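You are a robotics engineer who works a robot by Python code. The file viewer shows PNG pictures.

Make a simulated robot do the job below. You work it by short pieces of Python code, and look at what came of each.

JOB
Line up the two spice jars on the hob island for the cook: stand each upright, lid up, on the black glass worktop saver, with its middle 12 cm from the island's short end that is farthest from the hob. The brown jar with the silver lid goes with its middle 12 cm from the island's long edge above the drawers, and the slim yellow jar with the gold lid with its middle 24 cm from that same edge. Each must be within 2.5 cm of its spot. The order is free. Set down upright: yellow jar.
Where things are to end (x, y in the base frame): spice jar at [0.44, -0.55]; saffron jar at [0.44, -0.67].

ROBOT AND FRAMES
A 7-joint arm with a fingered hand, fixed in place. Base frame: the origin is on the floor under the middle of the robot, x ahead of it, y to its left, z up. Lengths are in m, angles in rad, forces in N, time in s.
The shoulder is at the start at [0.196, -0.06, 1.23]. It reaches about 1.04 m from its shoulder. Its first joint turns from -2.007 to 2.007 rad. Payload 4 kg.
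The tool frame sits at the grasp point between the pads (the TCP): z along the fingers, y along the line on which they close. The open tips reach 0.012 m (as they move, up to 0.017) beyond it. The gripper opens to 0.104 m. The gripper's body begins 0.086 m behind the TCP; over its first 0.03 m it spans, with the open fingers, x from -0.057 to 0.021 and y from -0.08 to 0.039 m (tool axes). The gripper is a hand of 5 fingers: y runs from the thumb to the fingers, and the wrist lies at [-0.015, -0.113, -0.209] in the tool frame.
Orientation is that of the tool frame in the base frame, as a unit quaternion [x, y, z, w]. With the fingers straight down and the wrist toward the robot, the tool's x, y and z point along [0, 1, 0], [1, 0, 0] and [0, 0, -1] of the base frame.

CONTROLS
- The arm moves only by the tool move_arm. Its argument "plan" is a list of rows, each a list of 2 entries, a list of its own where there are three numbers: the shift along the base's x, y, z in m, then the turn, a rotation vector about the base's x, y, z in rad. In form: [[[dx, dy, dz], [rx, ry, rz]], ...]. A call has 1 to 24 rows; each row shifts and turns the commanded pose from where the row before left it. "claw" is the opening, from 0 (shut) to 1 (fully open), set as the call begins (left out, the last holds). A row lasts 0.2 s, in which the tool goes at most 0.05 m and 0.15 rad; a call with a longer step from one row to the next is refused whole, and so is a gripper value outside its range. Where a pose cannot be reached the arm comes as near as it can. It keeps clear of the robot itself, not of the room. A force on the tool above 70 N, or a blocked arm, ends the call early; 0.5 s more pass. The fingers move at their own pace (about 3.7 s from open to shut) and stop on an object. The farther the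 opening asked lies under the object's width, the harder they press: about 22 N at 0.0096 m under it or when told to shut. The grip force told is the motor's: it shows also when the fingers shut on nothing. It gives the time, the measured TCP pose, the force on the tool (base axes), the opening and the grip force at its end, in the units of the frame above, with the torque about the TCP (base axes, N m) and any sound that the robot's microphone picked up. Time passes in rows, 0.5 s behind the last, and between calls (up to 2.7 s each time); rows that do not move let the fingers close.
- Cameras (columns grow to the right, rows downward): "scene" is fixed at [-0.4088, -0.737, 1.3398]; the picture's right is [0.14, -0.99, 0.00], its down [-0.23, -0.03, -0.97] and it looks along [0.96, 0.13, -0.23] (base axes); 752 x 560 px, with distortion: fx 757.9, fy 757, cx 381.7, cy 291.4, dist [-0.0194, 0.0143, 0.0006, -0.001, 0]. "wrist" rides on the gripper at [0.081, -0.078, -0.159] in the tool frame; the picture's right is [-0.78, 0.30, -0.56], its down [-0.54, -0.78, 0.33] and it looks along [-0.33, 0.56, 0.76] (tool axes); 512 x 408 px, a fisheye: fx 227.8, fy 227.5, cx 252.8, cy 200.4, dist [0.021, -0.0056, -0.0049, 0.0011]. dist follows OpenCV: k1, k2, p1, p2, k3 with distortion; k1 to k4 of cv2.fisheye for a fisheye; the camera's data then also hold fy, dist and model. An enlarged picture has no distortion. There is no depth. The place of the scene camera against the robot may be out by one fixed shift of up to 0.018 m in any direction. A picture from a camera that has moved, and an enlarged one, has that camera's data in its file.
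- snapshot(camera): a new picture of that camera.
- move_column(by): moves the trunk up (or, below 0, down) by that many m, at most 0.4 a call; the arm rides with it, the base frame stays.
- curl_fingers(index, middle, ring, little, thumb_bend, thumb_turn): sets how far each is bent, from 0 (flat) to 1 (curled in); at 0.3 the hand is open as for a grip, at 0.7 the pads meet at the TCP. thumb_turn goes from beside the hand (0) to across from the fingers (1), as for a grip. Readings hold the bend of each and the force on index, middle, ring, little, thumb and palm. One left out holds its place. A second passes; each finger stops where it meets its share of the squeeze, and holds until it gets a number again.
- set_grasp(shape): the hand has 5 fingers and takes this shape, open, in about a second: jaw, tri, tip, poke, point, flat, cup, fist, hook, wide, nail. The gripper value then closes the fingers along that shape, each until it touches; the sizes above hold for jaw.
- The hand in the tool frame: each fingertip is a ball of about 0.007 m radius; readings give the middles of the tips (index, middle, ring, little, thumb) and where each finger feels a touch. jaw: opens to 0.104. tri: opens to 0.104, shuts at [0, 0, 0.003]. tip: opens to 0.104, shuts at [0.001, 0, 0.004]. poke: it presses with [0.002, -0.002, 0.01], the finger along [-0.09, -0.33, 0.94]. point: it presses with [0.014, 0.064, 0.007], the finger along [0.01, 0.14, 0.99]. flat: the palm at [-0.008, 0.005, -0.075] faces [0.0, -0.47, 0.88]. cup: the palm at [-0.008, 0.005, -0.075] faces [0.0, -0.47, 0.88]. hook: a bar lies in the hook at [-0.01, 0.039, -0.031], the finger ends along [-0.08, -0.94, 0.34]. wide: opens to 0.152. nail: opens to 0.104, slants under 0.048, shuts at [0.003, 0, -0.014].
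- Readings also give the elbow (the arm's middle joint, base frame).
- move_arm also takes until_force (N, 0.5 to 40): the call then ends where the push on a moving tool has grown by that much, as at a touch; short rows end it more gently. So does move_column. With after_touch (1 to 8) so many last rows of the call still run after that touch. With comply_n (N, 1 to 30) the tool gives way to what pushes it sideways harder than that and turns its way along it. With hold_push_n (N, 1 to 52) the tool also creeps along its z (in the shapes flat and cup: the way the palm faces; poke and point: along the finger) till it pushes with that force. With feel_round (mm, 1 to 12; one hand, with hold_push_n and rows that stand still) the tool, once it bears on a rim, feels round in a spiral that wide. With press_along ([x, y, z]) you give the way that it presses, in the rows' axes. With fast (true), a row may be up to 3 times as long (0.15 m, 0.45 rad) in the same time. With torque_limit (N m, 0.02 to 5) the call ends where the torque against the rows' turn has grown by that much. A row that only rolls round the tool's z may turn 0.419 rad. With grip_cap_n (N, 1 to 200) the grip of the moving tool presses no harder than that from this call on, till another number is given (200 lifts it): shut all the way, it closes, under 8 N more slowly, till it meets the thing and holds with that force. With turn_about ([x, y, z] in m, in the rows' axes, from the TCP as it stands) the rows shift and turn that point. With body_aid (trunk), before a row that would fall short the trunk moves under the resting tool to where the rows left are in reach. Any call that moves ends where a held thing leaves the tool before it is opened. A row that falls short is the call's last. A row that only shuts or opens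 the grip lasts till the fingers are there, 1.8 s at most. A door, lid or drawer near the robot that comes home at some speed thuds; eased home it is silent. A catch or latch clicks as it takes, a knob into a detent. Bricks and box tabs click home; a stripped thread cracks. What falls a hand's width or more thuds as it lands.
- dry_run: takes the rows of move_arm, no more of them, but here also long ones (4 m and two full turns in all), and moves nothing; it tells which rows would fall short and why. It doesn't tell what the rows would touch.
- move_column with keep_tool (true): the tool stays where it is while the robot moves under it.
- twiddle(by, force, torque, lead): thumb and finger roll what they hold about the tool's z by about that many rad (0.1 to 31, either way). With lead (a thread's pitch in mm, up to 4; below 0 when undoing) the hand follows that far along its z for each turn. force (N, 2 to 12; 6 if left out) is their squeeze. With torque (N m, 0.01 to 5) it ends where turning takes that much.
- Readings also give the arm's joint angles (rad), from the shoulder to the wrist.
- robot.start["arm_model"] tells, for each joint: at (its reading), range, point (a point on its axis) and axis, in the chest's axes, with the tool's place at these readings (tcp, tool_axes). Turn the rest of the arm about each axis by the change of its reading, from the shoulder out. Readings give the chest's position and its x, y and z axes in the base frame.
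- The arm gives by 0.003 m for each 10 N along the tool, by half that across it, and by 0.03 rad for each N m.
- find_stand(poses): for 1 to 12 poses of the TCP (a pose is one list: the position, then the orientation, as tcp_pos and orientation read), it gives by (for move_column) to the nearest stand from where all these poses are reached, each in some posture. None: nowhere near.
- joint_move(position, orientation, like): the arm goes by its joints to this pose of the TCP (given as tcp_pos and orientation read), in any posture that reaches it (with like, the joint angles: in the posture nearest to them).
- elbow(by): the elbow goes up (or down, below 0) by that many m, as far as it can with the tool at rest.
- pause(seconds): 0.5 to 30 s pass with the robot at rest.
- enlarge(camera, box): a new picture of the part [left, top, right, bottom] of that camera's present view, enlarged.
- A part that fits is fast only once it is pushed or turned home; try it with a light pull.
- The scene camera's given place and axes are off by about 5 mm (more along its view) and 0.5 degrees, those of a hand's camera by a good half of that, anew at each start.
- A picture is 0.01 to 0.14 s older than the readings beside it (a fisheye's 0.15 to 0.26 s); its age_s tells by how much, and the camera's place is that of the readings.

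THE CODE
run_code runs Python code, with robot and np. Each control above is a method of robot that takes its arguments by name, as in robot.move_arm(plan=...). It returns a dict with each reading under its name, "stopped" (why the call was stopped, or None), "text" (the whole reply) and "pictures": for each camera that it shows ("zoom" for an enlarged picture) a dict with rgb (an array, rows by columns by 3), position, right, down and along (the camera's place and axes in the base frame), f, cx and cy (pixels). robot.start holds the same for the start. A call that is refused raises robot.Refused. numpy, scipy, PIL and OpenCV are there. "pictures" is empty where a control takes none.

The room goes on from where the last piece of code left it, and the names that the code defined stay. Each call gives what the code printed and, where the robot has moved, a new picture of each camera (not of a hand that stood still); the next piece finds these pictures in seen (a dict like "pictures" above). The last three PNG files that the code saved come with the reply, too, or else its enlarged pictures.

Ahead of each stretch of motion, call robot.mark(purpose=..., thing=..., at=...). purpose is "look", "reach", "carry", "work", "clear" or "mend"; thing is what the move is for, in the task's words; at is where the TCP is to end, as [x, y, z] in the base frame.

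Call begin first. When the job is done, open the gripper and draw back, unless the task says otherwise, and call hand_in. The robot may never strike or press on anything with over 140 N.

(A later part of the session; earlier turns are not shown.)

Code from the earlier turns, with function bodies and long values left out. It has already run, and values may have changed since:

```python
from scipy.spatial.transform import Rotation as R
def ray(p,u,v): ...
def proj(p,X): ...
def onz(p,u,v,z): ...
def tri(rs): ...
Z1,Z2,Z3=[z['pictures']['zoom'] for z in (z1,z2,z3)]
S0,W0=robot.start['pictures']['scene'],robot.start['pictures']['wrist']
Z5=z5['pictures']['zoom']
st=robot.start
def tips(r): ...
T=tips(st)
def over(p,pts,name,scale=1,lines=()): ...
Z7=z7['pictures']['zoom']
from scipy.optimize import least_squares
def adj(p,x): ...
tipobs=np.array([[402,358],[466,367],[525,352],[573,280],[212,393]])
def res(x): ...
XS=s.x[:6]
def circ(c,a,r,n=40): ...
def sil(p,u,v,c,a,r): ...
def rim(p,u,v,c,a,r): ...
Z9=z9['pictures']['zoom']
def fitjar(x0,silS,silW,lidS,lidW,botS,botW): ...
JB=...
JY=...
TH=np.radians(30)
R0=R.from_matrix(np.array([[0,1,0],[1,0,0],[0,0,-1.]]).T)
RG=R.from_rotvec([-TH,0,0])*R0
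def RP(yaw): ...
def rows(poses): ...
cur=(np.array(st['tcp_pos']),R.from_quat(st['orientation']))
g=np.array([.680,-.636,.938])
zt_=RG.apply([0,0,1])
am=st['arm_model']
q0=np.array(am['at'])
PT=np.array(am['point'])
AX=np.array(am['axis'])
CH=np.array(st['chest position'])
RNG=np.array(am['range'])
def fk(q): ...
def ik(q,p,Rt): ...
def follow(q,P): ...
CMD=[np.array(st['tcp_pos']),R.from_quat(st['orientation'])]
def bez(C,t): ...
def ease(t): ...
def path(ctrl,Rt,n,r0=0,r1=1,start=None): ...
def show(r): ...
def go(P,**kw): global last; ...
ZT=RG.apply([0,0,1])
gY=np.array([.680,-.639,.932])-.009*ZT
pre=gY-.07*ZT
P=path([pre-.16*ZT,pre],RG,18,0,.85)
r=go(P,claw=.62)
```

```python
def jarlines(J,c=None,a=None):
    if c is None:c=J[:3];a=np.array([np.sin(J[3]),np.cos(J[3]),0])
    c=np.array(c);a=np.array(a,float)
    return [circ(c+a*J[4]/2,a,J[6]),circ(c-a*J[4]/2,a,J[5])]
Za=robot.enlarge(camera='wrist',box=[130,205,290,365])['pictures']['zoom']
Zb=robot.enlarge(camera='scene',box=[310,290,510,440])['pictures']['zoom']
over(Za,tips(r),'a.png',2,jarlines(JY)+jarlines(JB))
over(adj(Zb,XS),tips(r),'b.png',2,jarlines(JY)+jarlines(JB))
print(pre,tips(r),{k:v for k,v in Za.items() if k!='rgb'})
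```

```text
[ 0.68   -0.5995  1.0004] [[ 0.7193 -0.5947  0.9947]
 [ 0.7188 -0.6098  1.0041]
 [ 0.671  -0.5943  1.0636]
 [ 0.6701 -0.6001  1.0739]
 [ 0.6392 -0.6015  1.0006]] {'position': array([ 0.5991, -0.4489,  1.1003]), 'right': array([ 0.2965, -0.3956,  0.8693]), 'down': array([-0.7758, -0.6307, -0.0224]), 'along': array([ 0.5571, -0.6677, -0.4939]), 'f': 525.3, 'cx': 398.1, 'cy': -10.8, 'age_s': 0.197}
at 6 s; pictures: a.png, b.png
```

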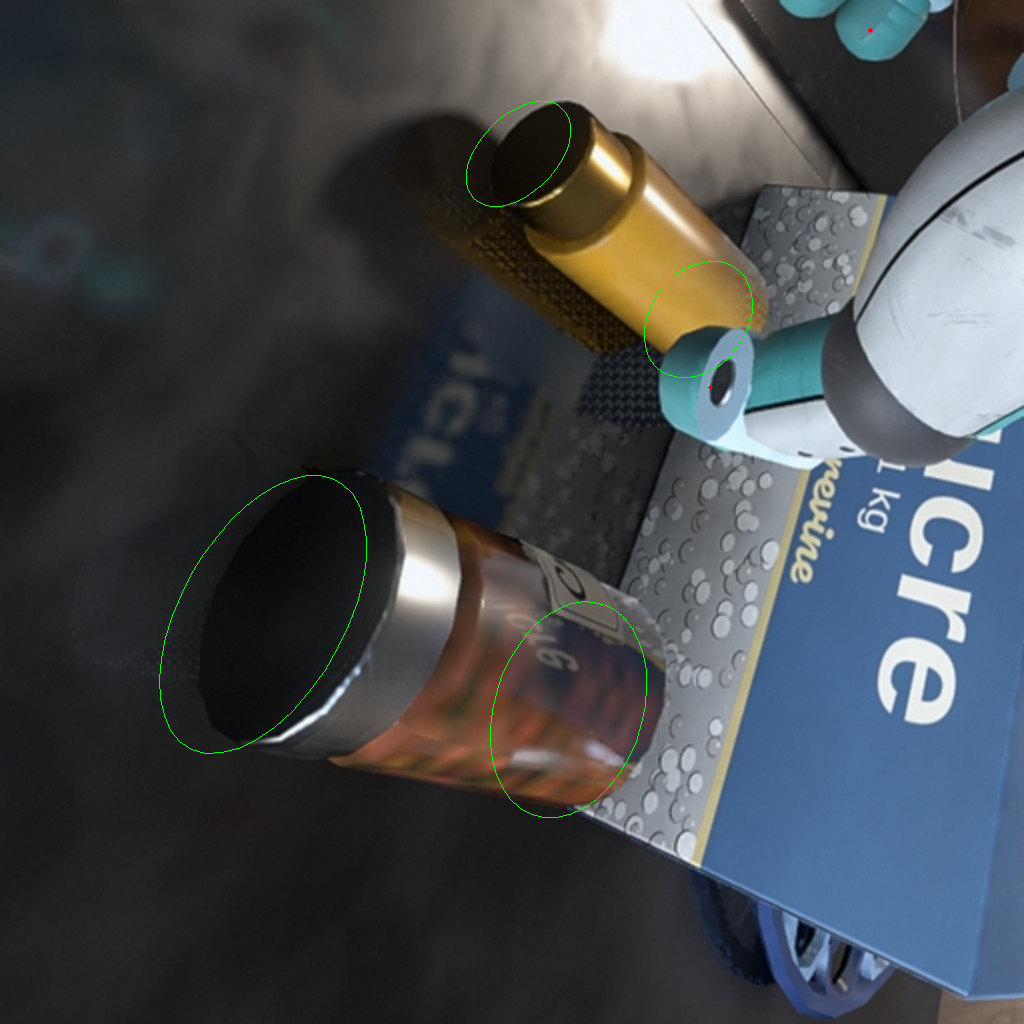

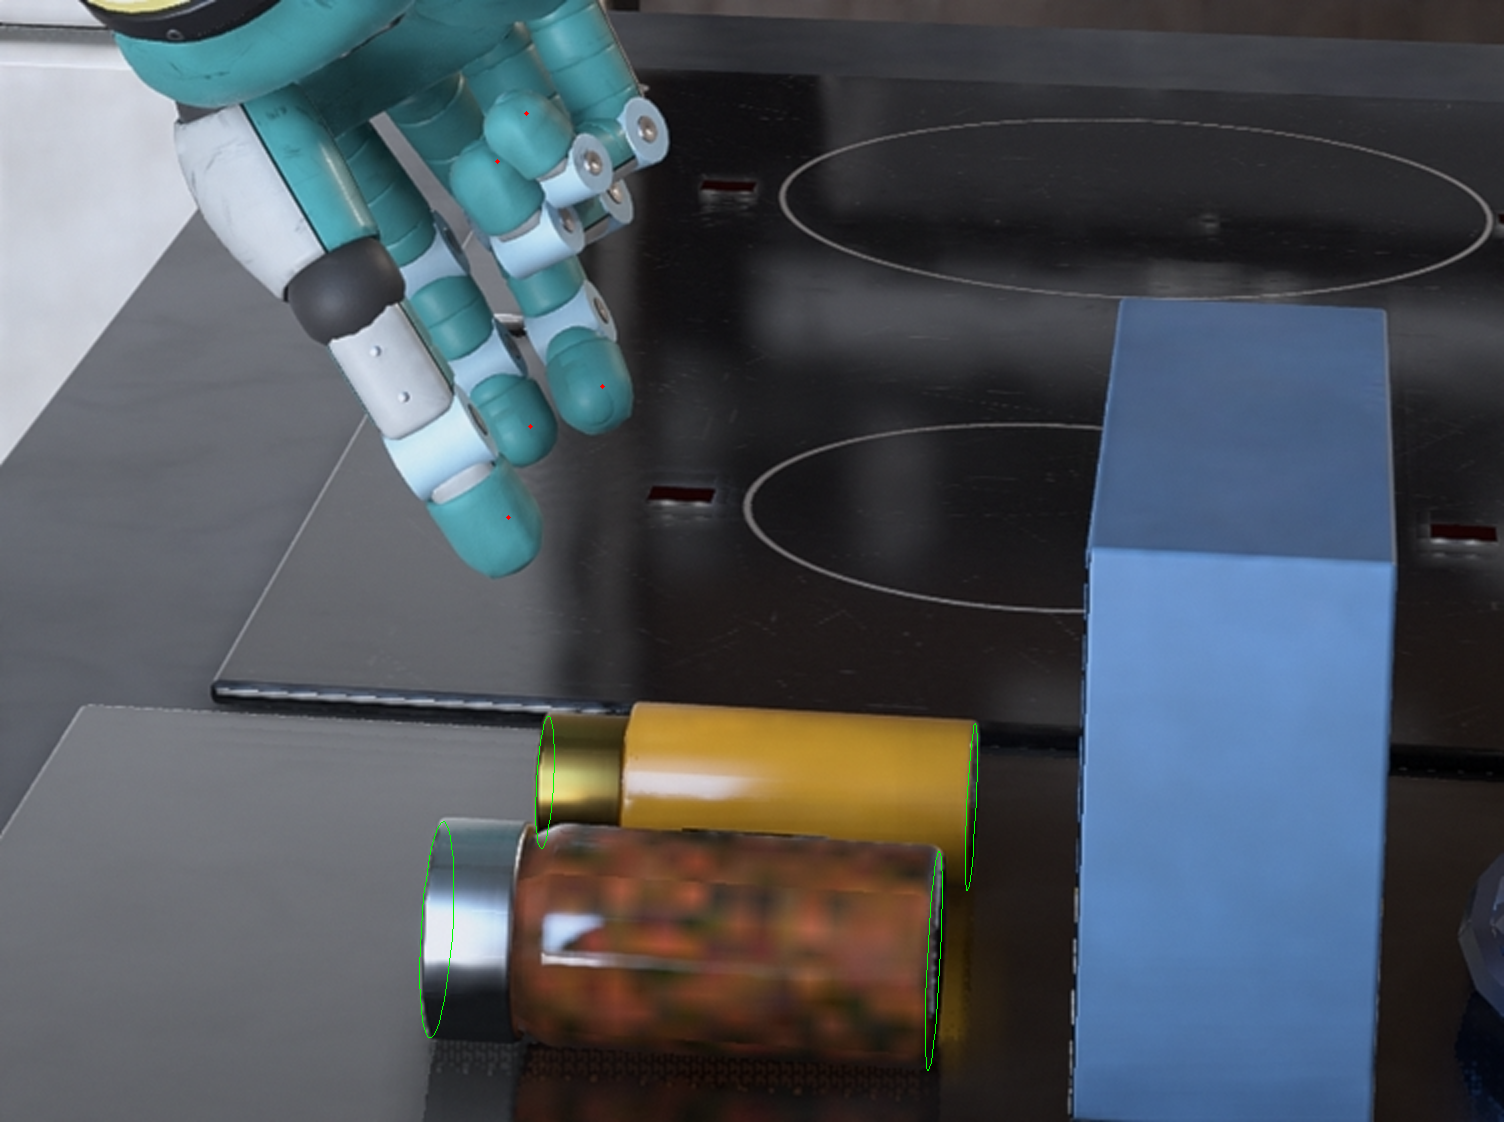

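```python
r1=r;T1=tips(r1)
def adjw(p,x):
    M=np.array([p['right'],p['down'],p['along']]).T
    return adj(p,np.r_[M@x[:3],M@x[3:6]])
def rim2(p,u,v,c,a,r):
    o,d=ray(p,u,v);P=circ(c,a,r,181)-o
    Q=P-np.outer(P@d,d);A=Q[:-1];B=Q[1:]-A
    t=np.clip(-(A*B).sum(1)/(B*B).sum(1),0,1);return np.linalg.norm(A+t[:,None]*B,axis=1).min()
OB={'B':{'s':([(500,486),(1060,519),(470,842),(1050,879)],[(250,700),(285,478),(265,825)],[(1094,600),(1085,780)]),
 'w0':([(320,759),(510,817),(350,537),(520,600)],[(192,610),(255,505),(316,620),(255,737)],[(582,720),(560,640),(565,795)]),
 'w1':([(345,765),(560,803),(470,522),(620,590)],[(199,665),(250,530),(350,470),(402,560),(345,695),(255,744)],[(668,680),(640,765)])},
 'Y':{'s':([(610,290),(1130,318),(1110,587)],[(436,430),(455,308)],[(1147,380),(1140,520)]),
 'w0':([(400,124),(540,192),(370,272),(535,341)],[(290,175),(330,112),(366,170),(325,234)],[(597,275),(580,218),(580,330)]),
 'w1':([(545,262),(650,345),(645,150),(750,266)],[(491,175),(560,101),(596,135),(570,182),(522,207)],[(768,305)])}}
tip1=np.array([[520,432],[595,398],[495,200],[527,135],[497,535]])
def res2(x):
    xs,xw=x[:6],x[6:12]
    o=list(xs[:3]/.012)+list(xs[3:]/.008)+list(xw[:3]/.003)+list(xw[3:]/.005)
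    o+=list(((proj(adj(Z7,xs),T)-tipobs)/8).ravel())
    o+=list(((proj(adj(Zb,xs),T1)-tip1/2)[[0,1,4]]/4).ravel())
    cams={'s':adj(Z1,xs),'w0':adjw(Z9,xw),'w1':adjw(Za,xw)}
    for k,J in(('B',x[12:19]),('Y',x[19:26])):
        c=J[:3];a=np.array([np.sin(J[3]),np.cos(J[3]),0]);L,rr,rl=J[4:]
        for n,(S_,L_,B_) in OB[k].items():
            p=cams[n]
            o+=[sil(p,u/2,v/2,c,a,rr)/.001 for u,v in S_]+[rim2(p,u/2,v/2,c+a*L/2,a,rl)/.001 for u,v in L_]+[rim2(p,u/2,v/2,c-a*L/2,a,rr-.0005)/.001 for u,v in B_]
    zt=x[26]
    A=onz(adj(Z5,xs),63,358,zt);B=onz(adj(Z5,xs),751,415,zt);D=onz(adj(Z2,xs),242,180,zt)
    o+=[(A[0]-.32)/.004,(A[1]+.43)/.004,(B[0]-A[0])/.002,(D[1]-A[1])/.003,((x[14]-x[17])-(x[21]-x[24]))/.001]
    return np.array(o)
s=least_squares(res2,np.r_[XS,np.zeros(6),JB+[0,-.003,.003,0,0,0,0],JY+[0,-.003,.003,0,0,0,0],.912],x_scale=.01,max_nfev=30)
XS2,XW2,JB2,JY2=s.x[:6],s.x[6:12],s.x[12:19],s.x[19:26]
print(XS2,XW2,JB2,JY2,s.x[26],s.fun.round(1),sep='\n')
```

```text
[ 0.01   -0.0111  0.002  -0.012  -0.0079 -0.0017]
[-0.0013 -0.001  -0.0029 -0.0002  0.0006 -0.0028]
[ 0.5908 -0.6455  0.9372 -0.0032  0.0946  0.0204  0.0204]
[ 0.682  -0.65    0.9336  0.0027  0.0879  0.0168  0.0135]
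0.9128079492193425
[ 0.8 -0.9  0.2 -1.5 -1.  -0.2 -0.4 -0.3 -1.  -0.   0.1 -0.6  0.1  0.3 -0.2  0.2 -0.1  0.2 -0.5 -0.1 -0.   0.2  0.2  0.4 -0.1 -0.2  0.3 -0.9  0.2  0.3  0.2
  0.   0.7  0.3  0.2  0.5  0.6  0.2  0.3  0.2 -0.2  1.   0.   0.1  0.1  0.8  0.8  0.3  0.2 -0.2  0.1  0.5  0.2  0.2  0.   0.1  0.6  0.2  0.2  0.1 -0.4 -0.
 -0.1  0.4  0.1  0.1  0.1  0.6 -0.   0.1 -0.3  0.8  0.1  0.   0.1  0.3  0.3  0.1  0.7  0.   0.1 -0.5  0.1  0.4  0.3  0.1  0.1  0.2  0.4 -0.9  0.4 -0.2  0.1]
at 6 s; pictures: none, as the robot has not moved
```

```python
CMD[0]=np.array(r1['tcp_pos'])
gY=np.array([.682,-.643,.9336])-.004*ZT
robot.mark(purpose='reach',thing='yellow jar',at=gY.tolist())
r=go(path([gY],RG,7))
def look(r,boxw,boxs,L):
    global Zw,Zs
    Zw=adjw(robot.enlarge(camera='wrist',box=boxw)['pictures']['zoom'],XW2)
    Zs=adj(robot.enlarge(camera='scene',box=boxs)['pictures']['zoom'],XS2)
    over(Zw,tips(r),'a.png',2,L);over(Zs,tips(r),'b.png',1,L)
look(r,[170,160,330,320],[345,345,485,450],jarlines(JY2)+jarlines(JB2));print(tips(r))
```

```text
clock: 7.5
tcp_pos: [0.6805, -0.6413, 0.9371]
orientation: [0.683, 0.683, -0.182, 0.183]
wrist_force: [-1.2, 0.2, 0.2]
wrist_torque: [0.02, 0.01, 0.01]
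grip_width: 0.0665
gripper_force: 0.1
shape: tri
bend: [0.45, 0.45, 0.95, 0.96, 0.44, 0.99]
finger forces: [0.0, 0.1, 0.0, 0.1, 0.0, 0.1]
fingertips: [[0.0084, 0.0403, 0.0048], [-0.0094, 0.0398, 0.0042], [-0.0256, -0.0079, -0.0552], [-0.0358, -0.0088, -0.0612], [-0.0005, -0.0398, 0.003]]
joint angles: [1.325, 1.117, 0.616, 1.576, 0.487, -0.208, -1.922]
elbow: [0.3165, -0.4366, 1.3857]
joints allow a turn about the tool's z of: [5.236, -2.618]
trunk travel left (down, up): [-0.765, 0.145]
chest position: [0.1965, -0.001, 1.228]
chest axes: [[1.0, 0.0, -0.0007], [0.0, 1.0, 0.0013], [0.0007, -0.0013, 1.0]]
[[ 0.7208 -0.6364  0.9288]
 [ 0.7203 -0.6515  0.9382]
 [ 0.6725 -0.636   0.9977]
 [ 0.6716 -0.6418  1.008 ]
 [ 0.6407 -0.6432  0.9347]]
at 7 s; pictures: scene, wrist, a.png, b.png
```

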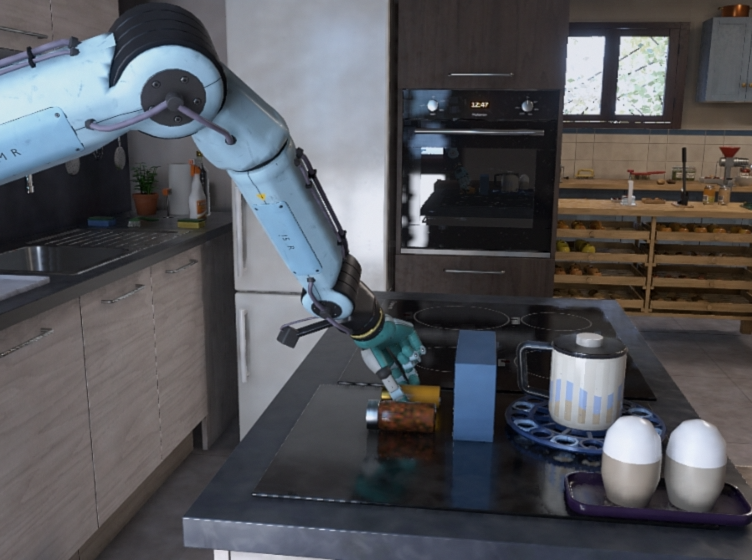

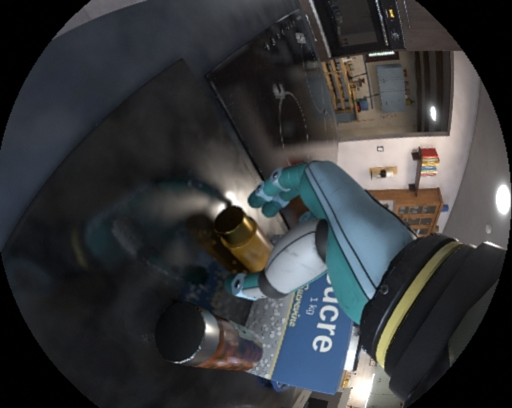

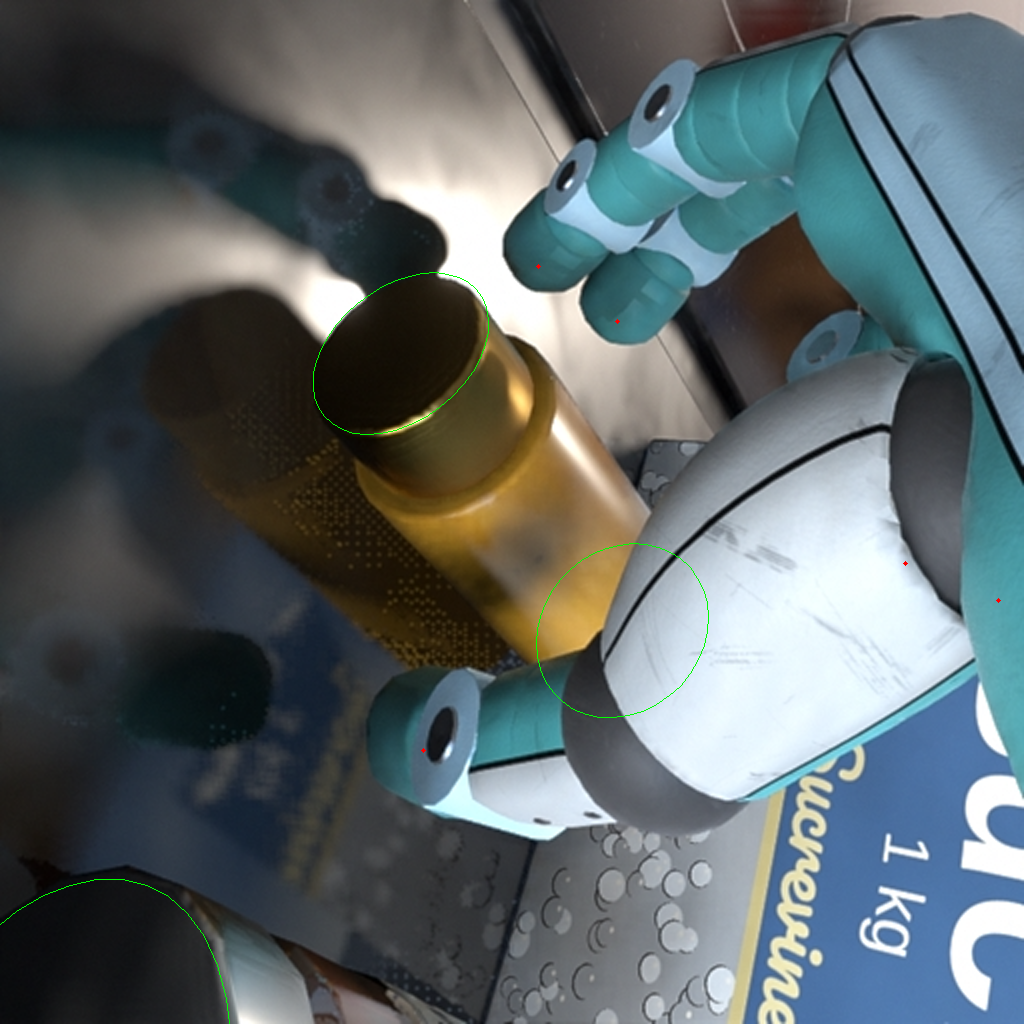

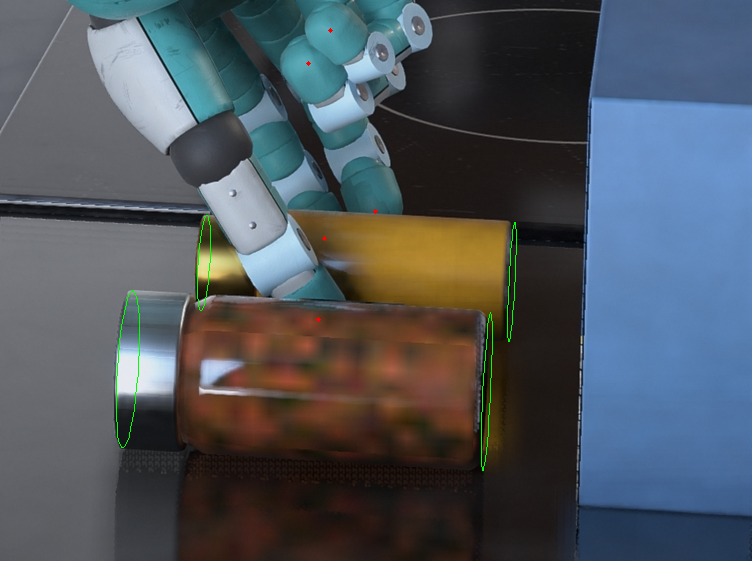

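```python
p=CMD[0]+[.001,0,-.0015]
r=go([tuple(CMD),(p,RG),(p,RG),(p,RG)],claw=0,grip_cap_n=12)
look(r,[170,160,330,320],[345,345,485,450],jarlines(JY2)+jarlines(JB2));print(tips(r))
```

```text
clock: 8.6
tcp_pos: [0.6836, -0.639, 0.9351]
orientation: [0.683, 0.683, -0.182, 0.183]
wrist_force: [-1.1, 0.1, -0.1]
mean force: [0.04, -0.17, 0.06]
wrist_torque: [-0.03, 0.01, 0.04]
grip_width: 0.0395
gripper_force: 0.0
shape: tri
bend: [0.56, 0.56, 0.95, 0.96, 0.53, 1.0]
finger forces: [0.0, 0.1, 0.0, 0.0, 0.1, 0.0]
fingertips: [[0.0092, 0.0253, 0.0039], [-0.0089, 0.0249, 0.0036], [-0.0256, -0.0079, -0.0552], [-0.0358, -0.0088, -0.0612], [0.0014, -0.0306, 0.0038]]
joint angles: [1.323, 1.121, 0.618, 1.576, 0.483, -0.211, -1.92]
elbow: [0.3155, -0.4368, 1.3836]
joints allow a turn about the tool's z of: [5.236, -2.618]
trunk travel left (down, up): [-0.765, 0.145]
chest position: [0.1965, -0.001, 1.228]
chest axes: [[1.0, 0.0, -0.0007], [0.0, 1.0, 0.0013], [0.0007, -0.0013, 1.0]]
[[ 0.7089 -0.633   0.9272]
 [ 0.7085 -0.6485  0.9365]
 [ 0.6756 -0.6337  0.9957]
 [ 0.6747 -0.6395  1.006 ]
 [ 0.653  -0.6397  0.9311]]
at 9 s; pictures: scene, wrist, a.png, b.png
```

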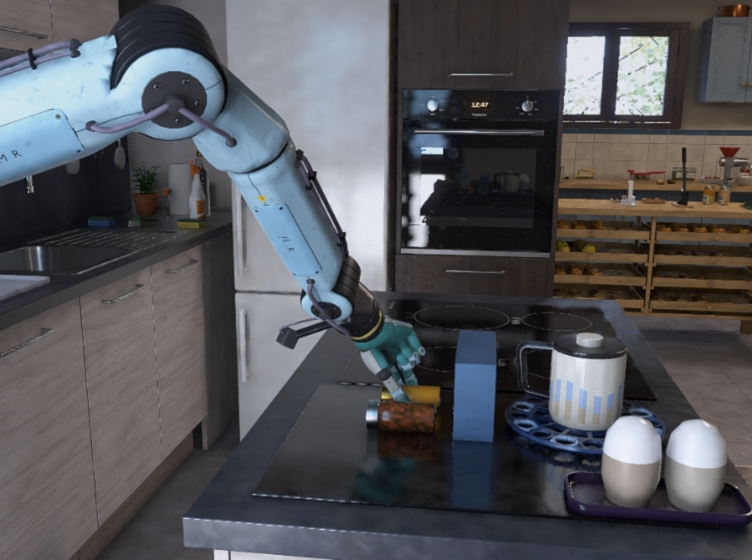

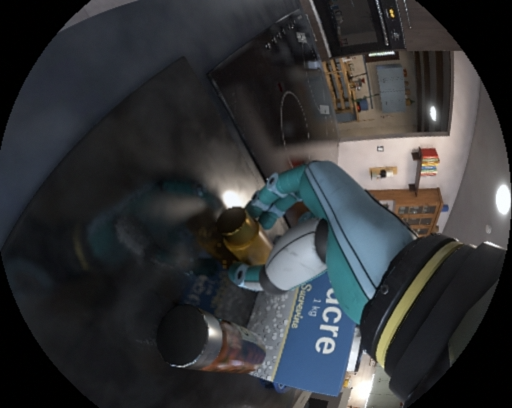

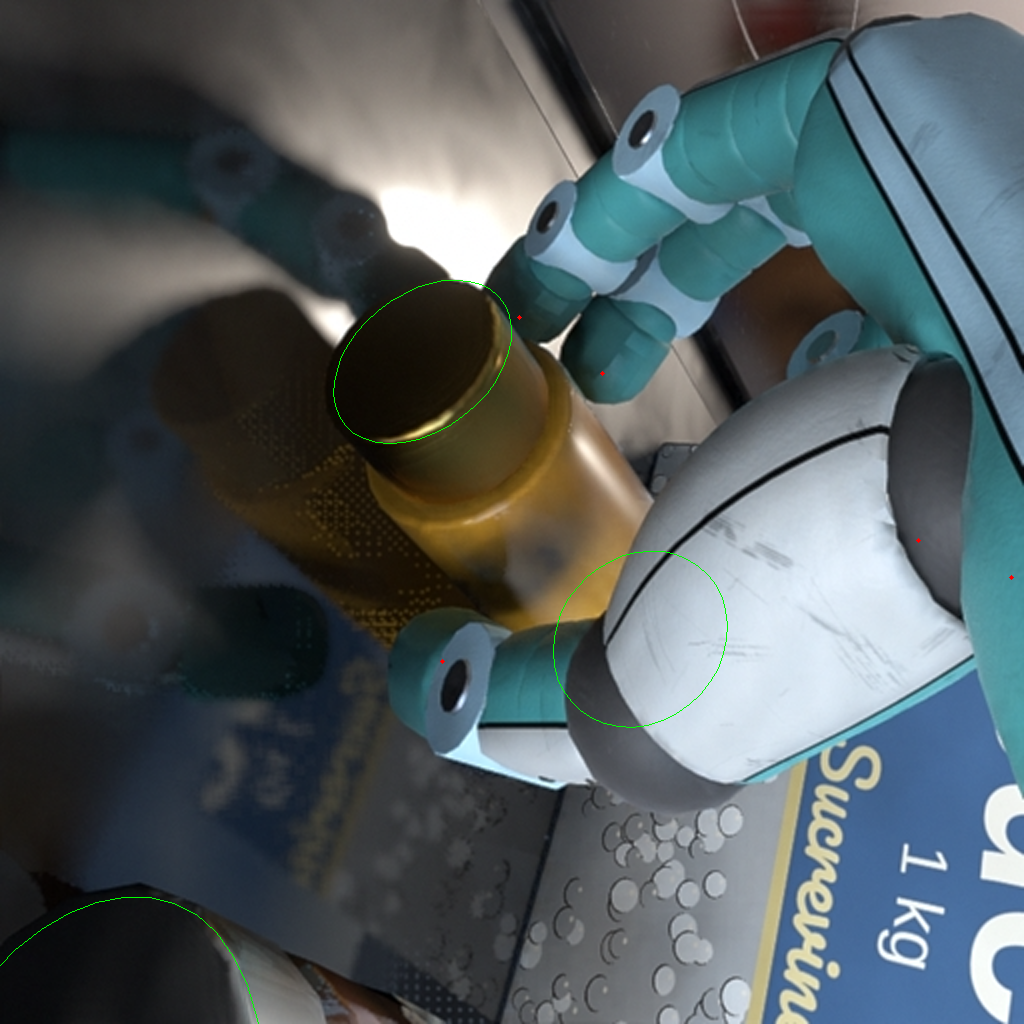

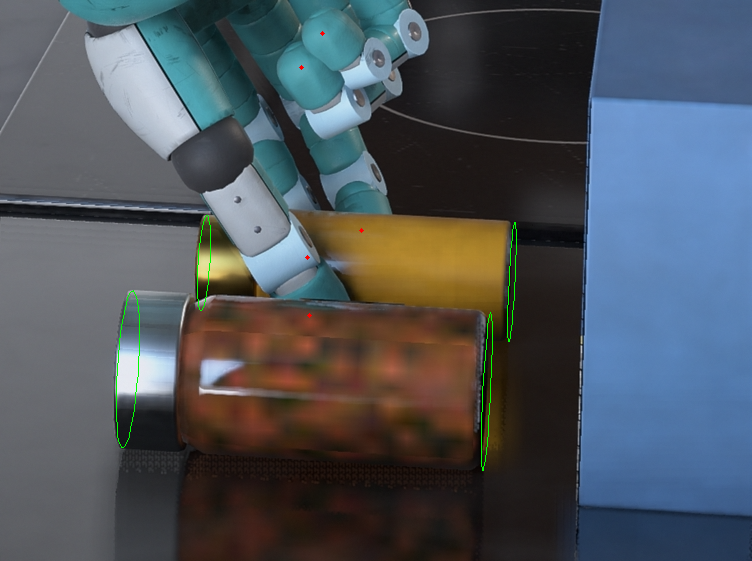

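```python
r=robot.pause(seconds=0.6);print(r['text'])
look(r,[170,160,330,320],[345,345,485,450],jarlines(JY2)+jarlines(JB2));print(tips(r))
```

```text
clock: 9.5
tcp_pos: [0.6835, -0.6391, 0.935]
orientation: [0.683, 0.683, -0.182, 0.183]
wrist_force: [-0.2, -0.8, 0.4]
mean force: [0.13, -0.12, 0.12]
wrist_torque: [-0.03, 0.03, 0.04]
grip_width: 0.028
gripper_force: 11.9
shape: tri
bend: [0.61, 0.61, 0.97, 0.98, 0.58, 1.0]
finger forces: [5.4, 5.6, 0.0, 0.0, 11.4, 0.1]
fingertips: [[0.0089, 0.019, 0.004], [-0.0094, 0.0187, 0.0037], [-0.0251, -0.0078, -0.0585], [-0.0359, -0.0086, -0.0637], [0.001, -0.0241, 0.0027]]
touch: [[0.0077, 0.0142, 0.0016], [-0.0088, 0.015, 0.0044], -, -, [0.0002, -0.0188, 0.0028]]
joint angles: [1.323, 1.122, 0.618, 1.576, 0.483, -0.211, -1.92]
elbow: [0.3171, -0.438, 1.3851]
trunk travel left (down, up): [-0.765, 0.145]
chest position: [0.1965, -0.001, 1.228]
chest axes: [[1.0, 0.0, -0.0007], [0.0, 1.0, 0.0013], [0.0007, -0.0013, 1.0]]
[[ 0.7025 -0.6334  0.9271]
 [ 0.7022 -0.6491  0.9365]
 [ 0.6756 -0.6317  0.9982]
 [ 0.6748 -0.6384  1.0081]
 [ 0.6594 -0.6396  0.9321]]
at 9 s; pictures: scene, wrist, a.png, b.png
```

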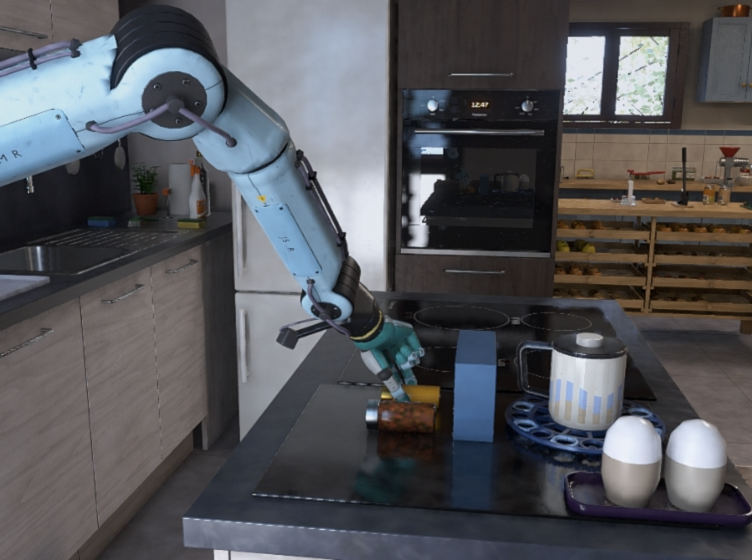

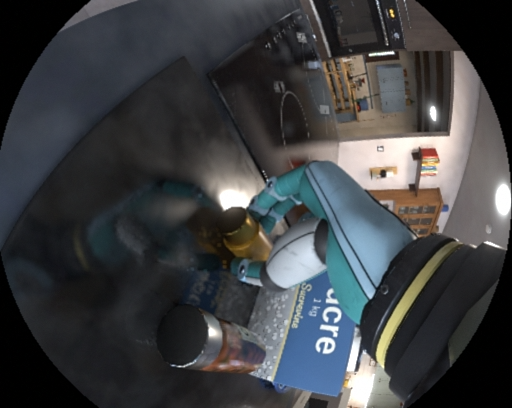

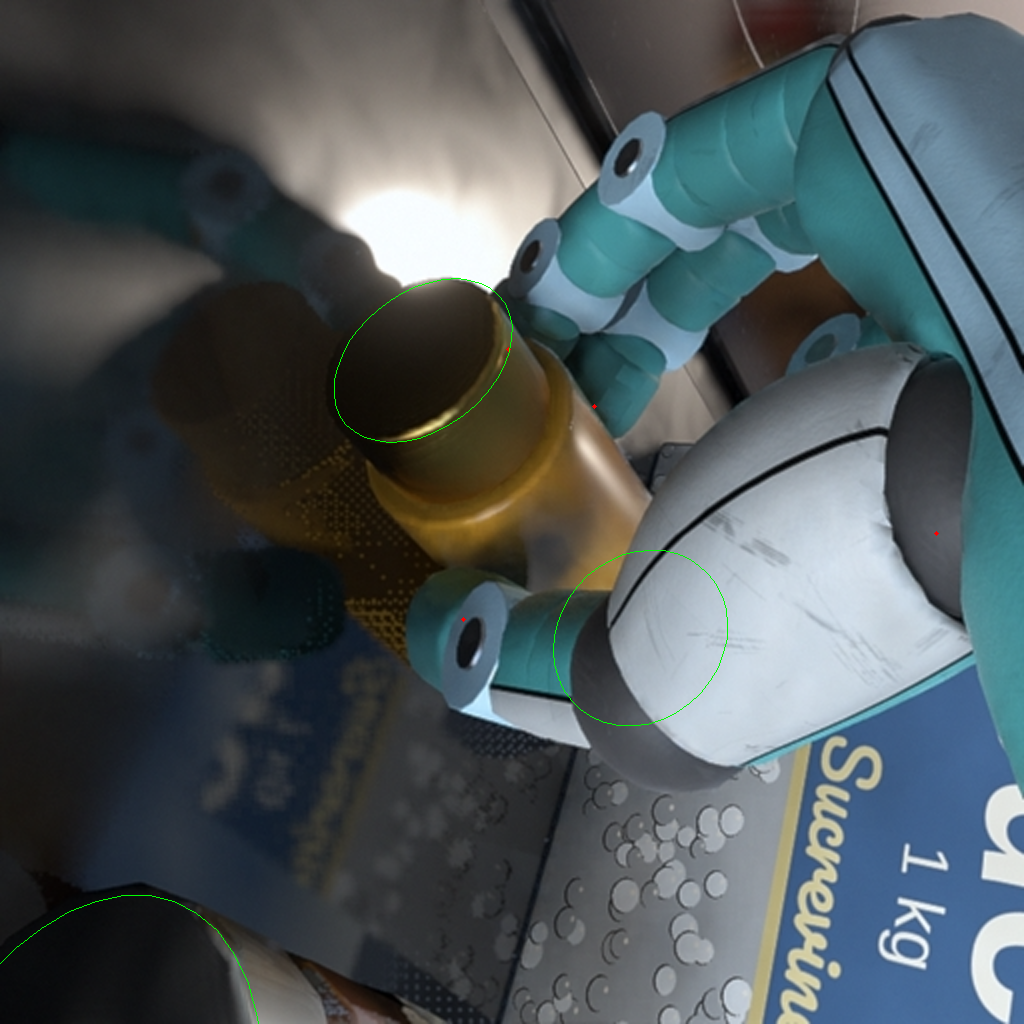

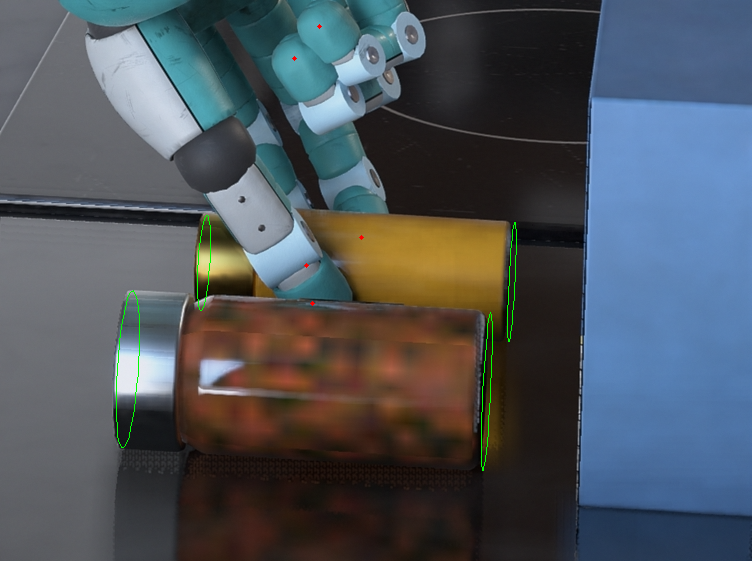

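```python
rg=r;Rg=R.from_quat(rg['orientation']);pg=np.array(rg['tcp_pos'])
cT=Rg.inv().apply(np.array([.6815,-.6487,.9335])-pg);aT=Rg.inv().apply([0,1,0]);print(cT,aT)
ZTOP=.9168
RY=RP(-105)
plY=np.array([.44,-.67,ZTOP+JY2[4]/2])-RY.apply(cT);print(plY)
CMD[0]=pg.copy()
hov=plY+[0,0,.02]
P=path([pg+[0,.03,.17],hov+[0,.05,.15],hov],RY,24,.1,.93)
def boxd(X,lo,hi):return np.linalg.norm(np.maximum(0,np.maximum(np.array(lo)-X,X-np.array(hi))),axis=1)
H=np.array([[x,y,z] for x in(-.058,.024) for y in(-.068,0,.074) for z in(-.129,-.07,-.02)]+[[x,y,.011] for x in(-.02,.02) for y in(-.04,.04)])
def clear(P,cT,aT,J,obs):
    for p,Rt in P:
        jar=p+Rt.apply(np.vstack(jarlines(J,cT,aT)));h=p+Rt.apply(H);cam=p+Rt.apply([[.081,-.078,-.159],[-.015,-.113,-.209]])
        print(p.round(3),[(round(boxd(jar,*o).min(),3),round(boxd(h,*o).min(),3),round(boxd(cam,*o).min(),3)) for o in obs],round(jar[:,2].min()-ZTOP,3),round(h[:,2].min()-ZTOP,3),round(cam[:,2].min()-ZTOP,3))
BOX=([.565,-.775,.9],[.74,-.717,1.026]);BR=([.57,-.693,.9],[.612,-.598,.958])
np.set_printoptions(legacy='1.25') if np.__version__>='2' else None
clear(P,cT,aT,JY2,[BOX,BR])
print(max(np.linalg.norm(x[0]) for x in rows(P)),max(np.linalg.norm(x[1]) for x in rows(P)))
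print(robot.dry_run(plan=rows(P))['text'])
```

```text
[-0.0076 -0.002   0.0061] [ 0.8667  0.0004 -0.4988]
[ 0.438  -0.6716  0.9704]
[ 0.684 -0.639  0.935] [(0.024, 0.038, 0.195), (0.053, 0.003, 0.131)] -0.0 -0.001 0.115
[ 0.683 -0.638  0.944] [(0.026, 0.039, 0.201), (0.052, 0.003, 0.138)] 0.009 0.008 0.124
[ 0.682 -0.636  0.956] [(0.028, 0.041, 0.209), (0.051, 0.004, 0.147)] 0.021 0.019 0.136
[ 0.68  -0.633  0.969] [(0.03, 0.043, 0.218), (0.049, 0.016, 0.158)] 0.034 0.033 0.151
[ 0.676 -0.631  0.985] [(0.032, 0.041, 0.228), (0.046, 0.026, 0.172)] 0.047 0.047 0.167
[ 0.669 -0.629  1.001] [(0.033, 0.044, 0.238), (0.045, 0.029, 0.187)] 0.061 0.061 0.185
[ 0.66  -0.627  1.017] [(0.035, 0.053, 0.249), (0.046, 0.038, 0.202)] 0.074 0.076 0.204
[ 0.649 -0.625  1.032] [(0.037, 0.061, 0.261), (0.05, 0.05, 0.218)] 0.086 0.091 0.223
[ 0.635 -0.624  1.046] [(0.04, 0.064, 0.273), (0.056, 0.063, 0.233)] 0.097 0.104 0.24
[ 0.619 -0.623  1.059] [(0.044, 0.068, 0.281), (0.064, 0.076, 0.247)] 0.105 0.117 0.257
[ 0.601 -0.623  1.07 ] [(0.048, 0.072, 0.288), (0.071, 0.087, 0.26)] 0.112 0.128 0.272
[ 0.581 -0.624  1.077] [(0.051, 0.075, 0.294), (0.075, 0.096, 0.272)] 0.116 0.134 0.285
[ 0.561 -0.625  1.083] [(0.054, 0.076, 0.299), (0.08, 0.104, 0.283)] 0.118 0.136 0.294
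[ 0.541 -0.628  1.085] [(0.062, 0.075, 0.303), (0.086, 0.112, 0.292)] 0.117 0.137 0.301
[ 0.521 -0.63   1.084] [(0.073, 0.079, 0.306), (0.092, 0.119, 0.299)] 0.114 0.135 0.292
[ 0.503 -0.634  1.081] [(0.085, 0.086, 0.307), (0.098, 0.125, 0.304)] 0.109 0.126 0.282
[ 0.487 -0.638  1.075] [(0.096, 0.094, 0.308), (0.103, 0.128, 0.306)] 0.101 0.117 0.269
[ 0.473 -0.643  1.066] [(0.105, 0.096, 0.306), (0.107, 0.13, 0.307)] 0.092 0.107 0.255
[ 0.461 -0.647  1.056] [(0.112, 0.1, 0.303), (0.11, 0.131, 0.306)] 0.082 0.096 0.24
[ 0.452 -0.652  1.044] [(0.116, 0.105, 0.299), (0.111, 0.129, 0.303)] 0.071 0.084 0.225
[ 0.446 -0.657  1.032] [(0.118, 0.109, 0.294), (0.112, 0.127, 0.299)] 0.06 0.073 0.21
[ 0.442 -0.661  1.02 ] [(0.119, 0.113, 0.289), (0.112, 0.123, 0.293)] 0.048 0.061 0.196
[ 0.439 -0.665  1.008] [(0.118, 0.117, 0.283), (0.112, 0.119, 0.288)] 0.038 0.051 0.183
[ 0.438 -0.669  0.998] [(0.118, 0.118, 0.278), (0.113, 0.115, 0.281)] 0.028 0.041 0.173
[ 0.438 -0.672  0.99 ] [(0.117, 0.118, 0.273), (0.113, 0.112, 0.276)] 0.02 0.033 0.165
0.02109588847607283 0.14965251579287278
every row is in reach
fingertips at the last pose, as now bent (base frame): [[0.44, -0.693, 0.996], [0.432, -0.691, 0.98], [0.379, -0.65, 0.998], [0.369, -0.646, 0.991], [0.446, -0.65, 0.989]]
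at 9 s; pictures: scene, wrist
```

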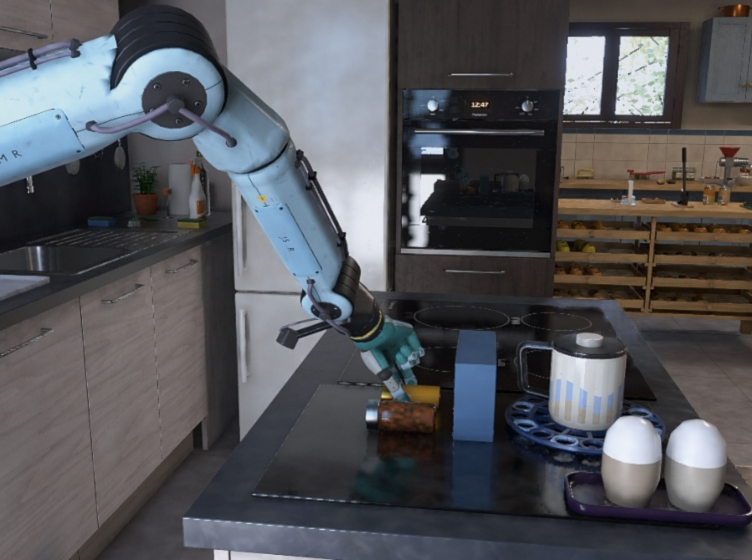

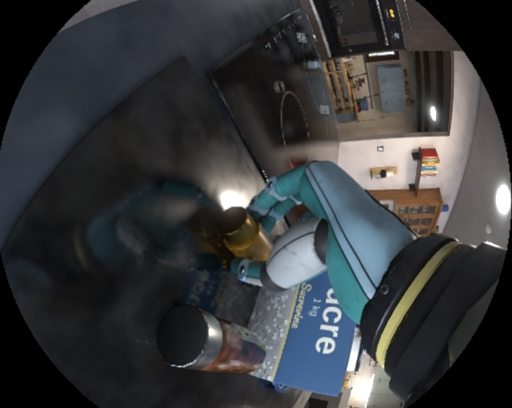

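```python
P=path([pg+[0,.03,.17],hov+[0,.05,.13],hov],RY,24,.1,.96)
robot.mark(purpose='carry',thing='yellow jar',at=plY.tolist())
r=go(P)
def held(r,J):
    Rr=R.from_quat(r['orientation']);c=np.array(r['tcp_pos'])+Rr.apply(cT);a=Rr.apply(aT);print('held',c,a);return c,a
c,a=held(r,JY2);u,v=proj(adj(S0,XS2),c)[0]
look(r,[170,160,330,320],[int(u-85),int(v-55),int(u+85),int(v+72)],jarlines(JY2,c,a))
```

```text
clock: 14.9
tcp_pos: [0.438, -0.6725, 0.9898]
orientation: [0.86, -0.113, 0.494, 0.065]
wrist_force: [0.6, -1.7, -0.7]
wrist_torque: [0.02, -0.01, -0.01]
grip_width: 0.0273
gripper_force: 11.9
shape: tri
bend: [0.61, 0.61, 1.0, 1.0, 0.58, 1.0]
finger forces: [5.6, 5.7, 0.0, 0.0, 11.4, 0.0]
fingertips: [[0.0089, 0.019, 0.004], [-0.0096, 0.0197, 0.0028], [-0.0245, -0.0041, -0.065], [-0.0366, -0.0057, -0.0697], [0.001, -0.0241, 0.0027]]
touch: [[0.0077, 0.0146, 0.0018], [-0.0094, 0.0144, 0.0045], -, -, [0.0001, -0.0187, 0.003]]
joint angles: [1.848, 1.051, 0.565, 2.056, -0.339, -0.846, 0.775]
elbow: [0.1129, -0.4345, 1.4149]
joints allow a turn about the tool's z of: [3.84, -5.76]
trunk travel left (down, up): [-0.765, 0.145]
chest position: [0.196, -0.001, 1.2283]
chest axes: [[1.0, 0.0, -0.0004], [0.0, 1.0, 0.0013], [0.0004, -0.0013, 1.0]]
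held [ 0.4399 -0.6709  0.9802] [ 0.0055 -0.0017  1.    ]
at 15 s; pictures: scene, wrist, a.png, b.png
```

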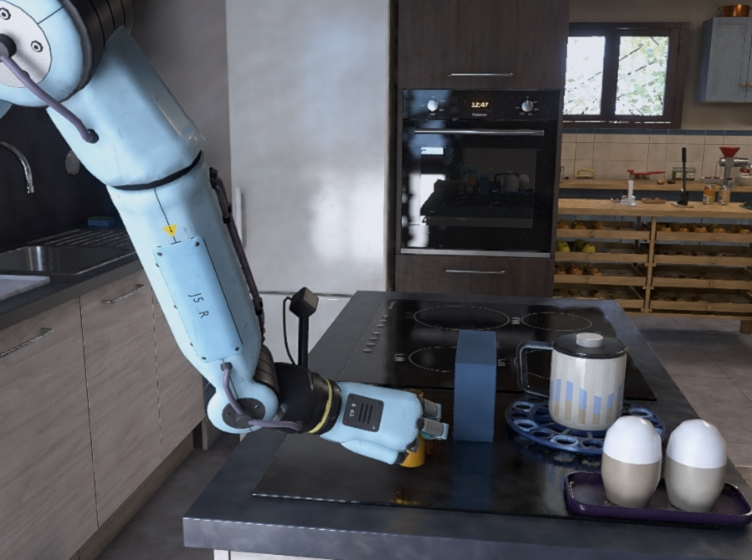

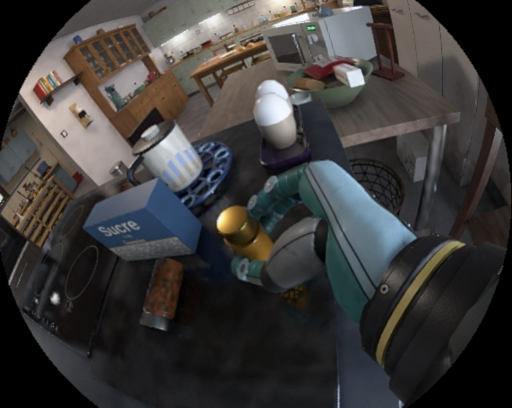

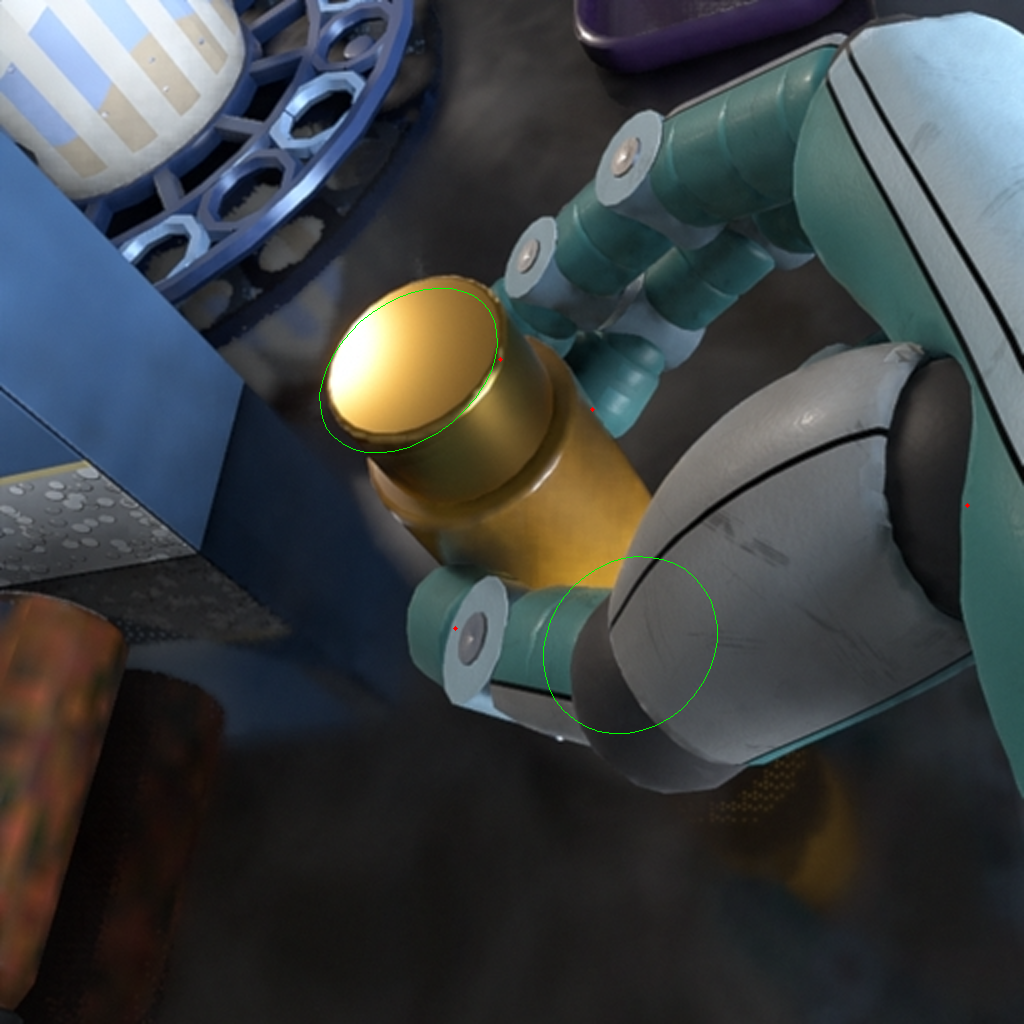

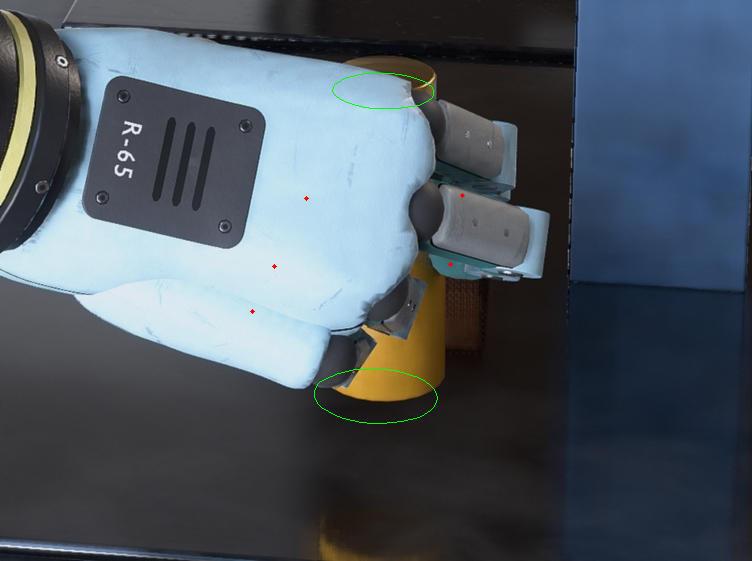

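```python
p=CMD[0].copy();P=[(p-[0,0,d],RY) for d in [0,.005,.01,.014,.017,.019,.021,.023,.025,.027,.029]]
r=go(P,until_force=2.5)
c,a=held(r,JY2);u,v=proj(adj(S0,XS2),c)[0]
look(r,[170,160,330,320],[int(u-85),int(v-55),int(u+85),int(v+72)],jarlines(JY2,c,a))
```

```text
clock: 17.4
tcp_pos: [0.4385, -0.6728, 0.9671]
orientation: [0.86, -0.112, 0.494, 0.066]
wrist_force: [-1.0, -0.4, 0.0]
wrist_torque: [0.0, 0.01, -0.01]
grip_width: 0.0273
gripper_force: 12.4
shape: tri
bend: [0.61, 0.61, 1.0, 1.0, 0.58, 1.0]
finger forces: [5.8, 5.8, 0.0, 0.1, 11.6, 0.0]
fingertips: [[0.0089, 0.019, 0.004], [-0.0096, 0.0197, 0.0028], [-0.0245, -0.0041, -0.065], [-0.0366, -0.0057, -0.0697], [0.0015, -0.0234, 0.0039]]
touch: [[0.0092, 0.0146, 0.0024], [-0.0077, 0.0139, 0.0038], -, -, [0.0008, -0.0189, 0.0027]]
joint angles: [1.7, 1.044, 0.38, 2.032, -0.391, -0.925, 0.944]
elbow: [0.1598, -0.4452, 1.4134]
joints allow a turn about the tool's z of: [3.84, -5.061]
trunk travel left (down, up): [-0.764, 0.146]
chest position: [0.1962, -0.001, 1.2277]
chest axes: [[1.0, 0.0, -0.0004], [0.0, 1.0, 0.0013], [0.0004, -0.0013, 1.0]]
stopped in row 10: the force on the tool changed by as much as was asked; the commanded pose now lies on the row's line, as far along as the tool got
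held [ 0.4404 -0.6713  0.9575] [0.0059 0.001  1.    ]
at 17 s; pictures: scene, wrist, a.png, b.png
```

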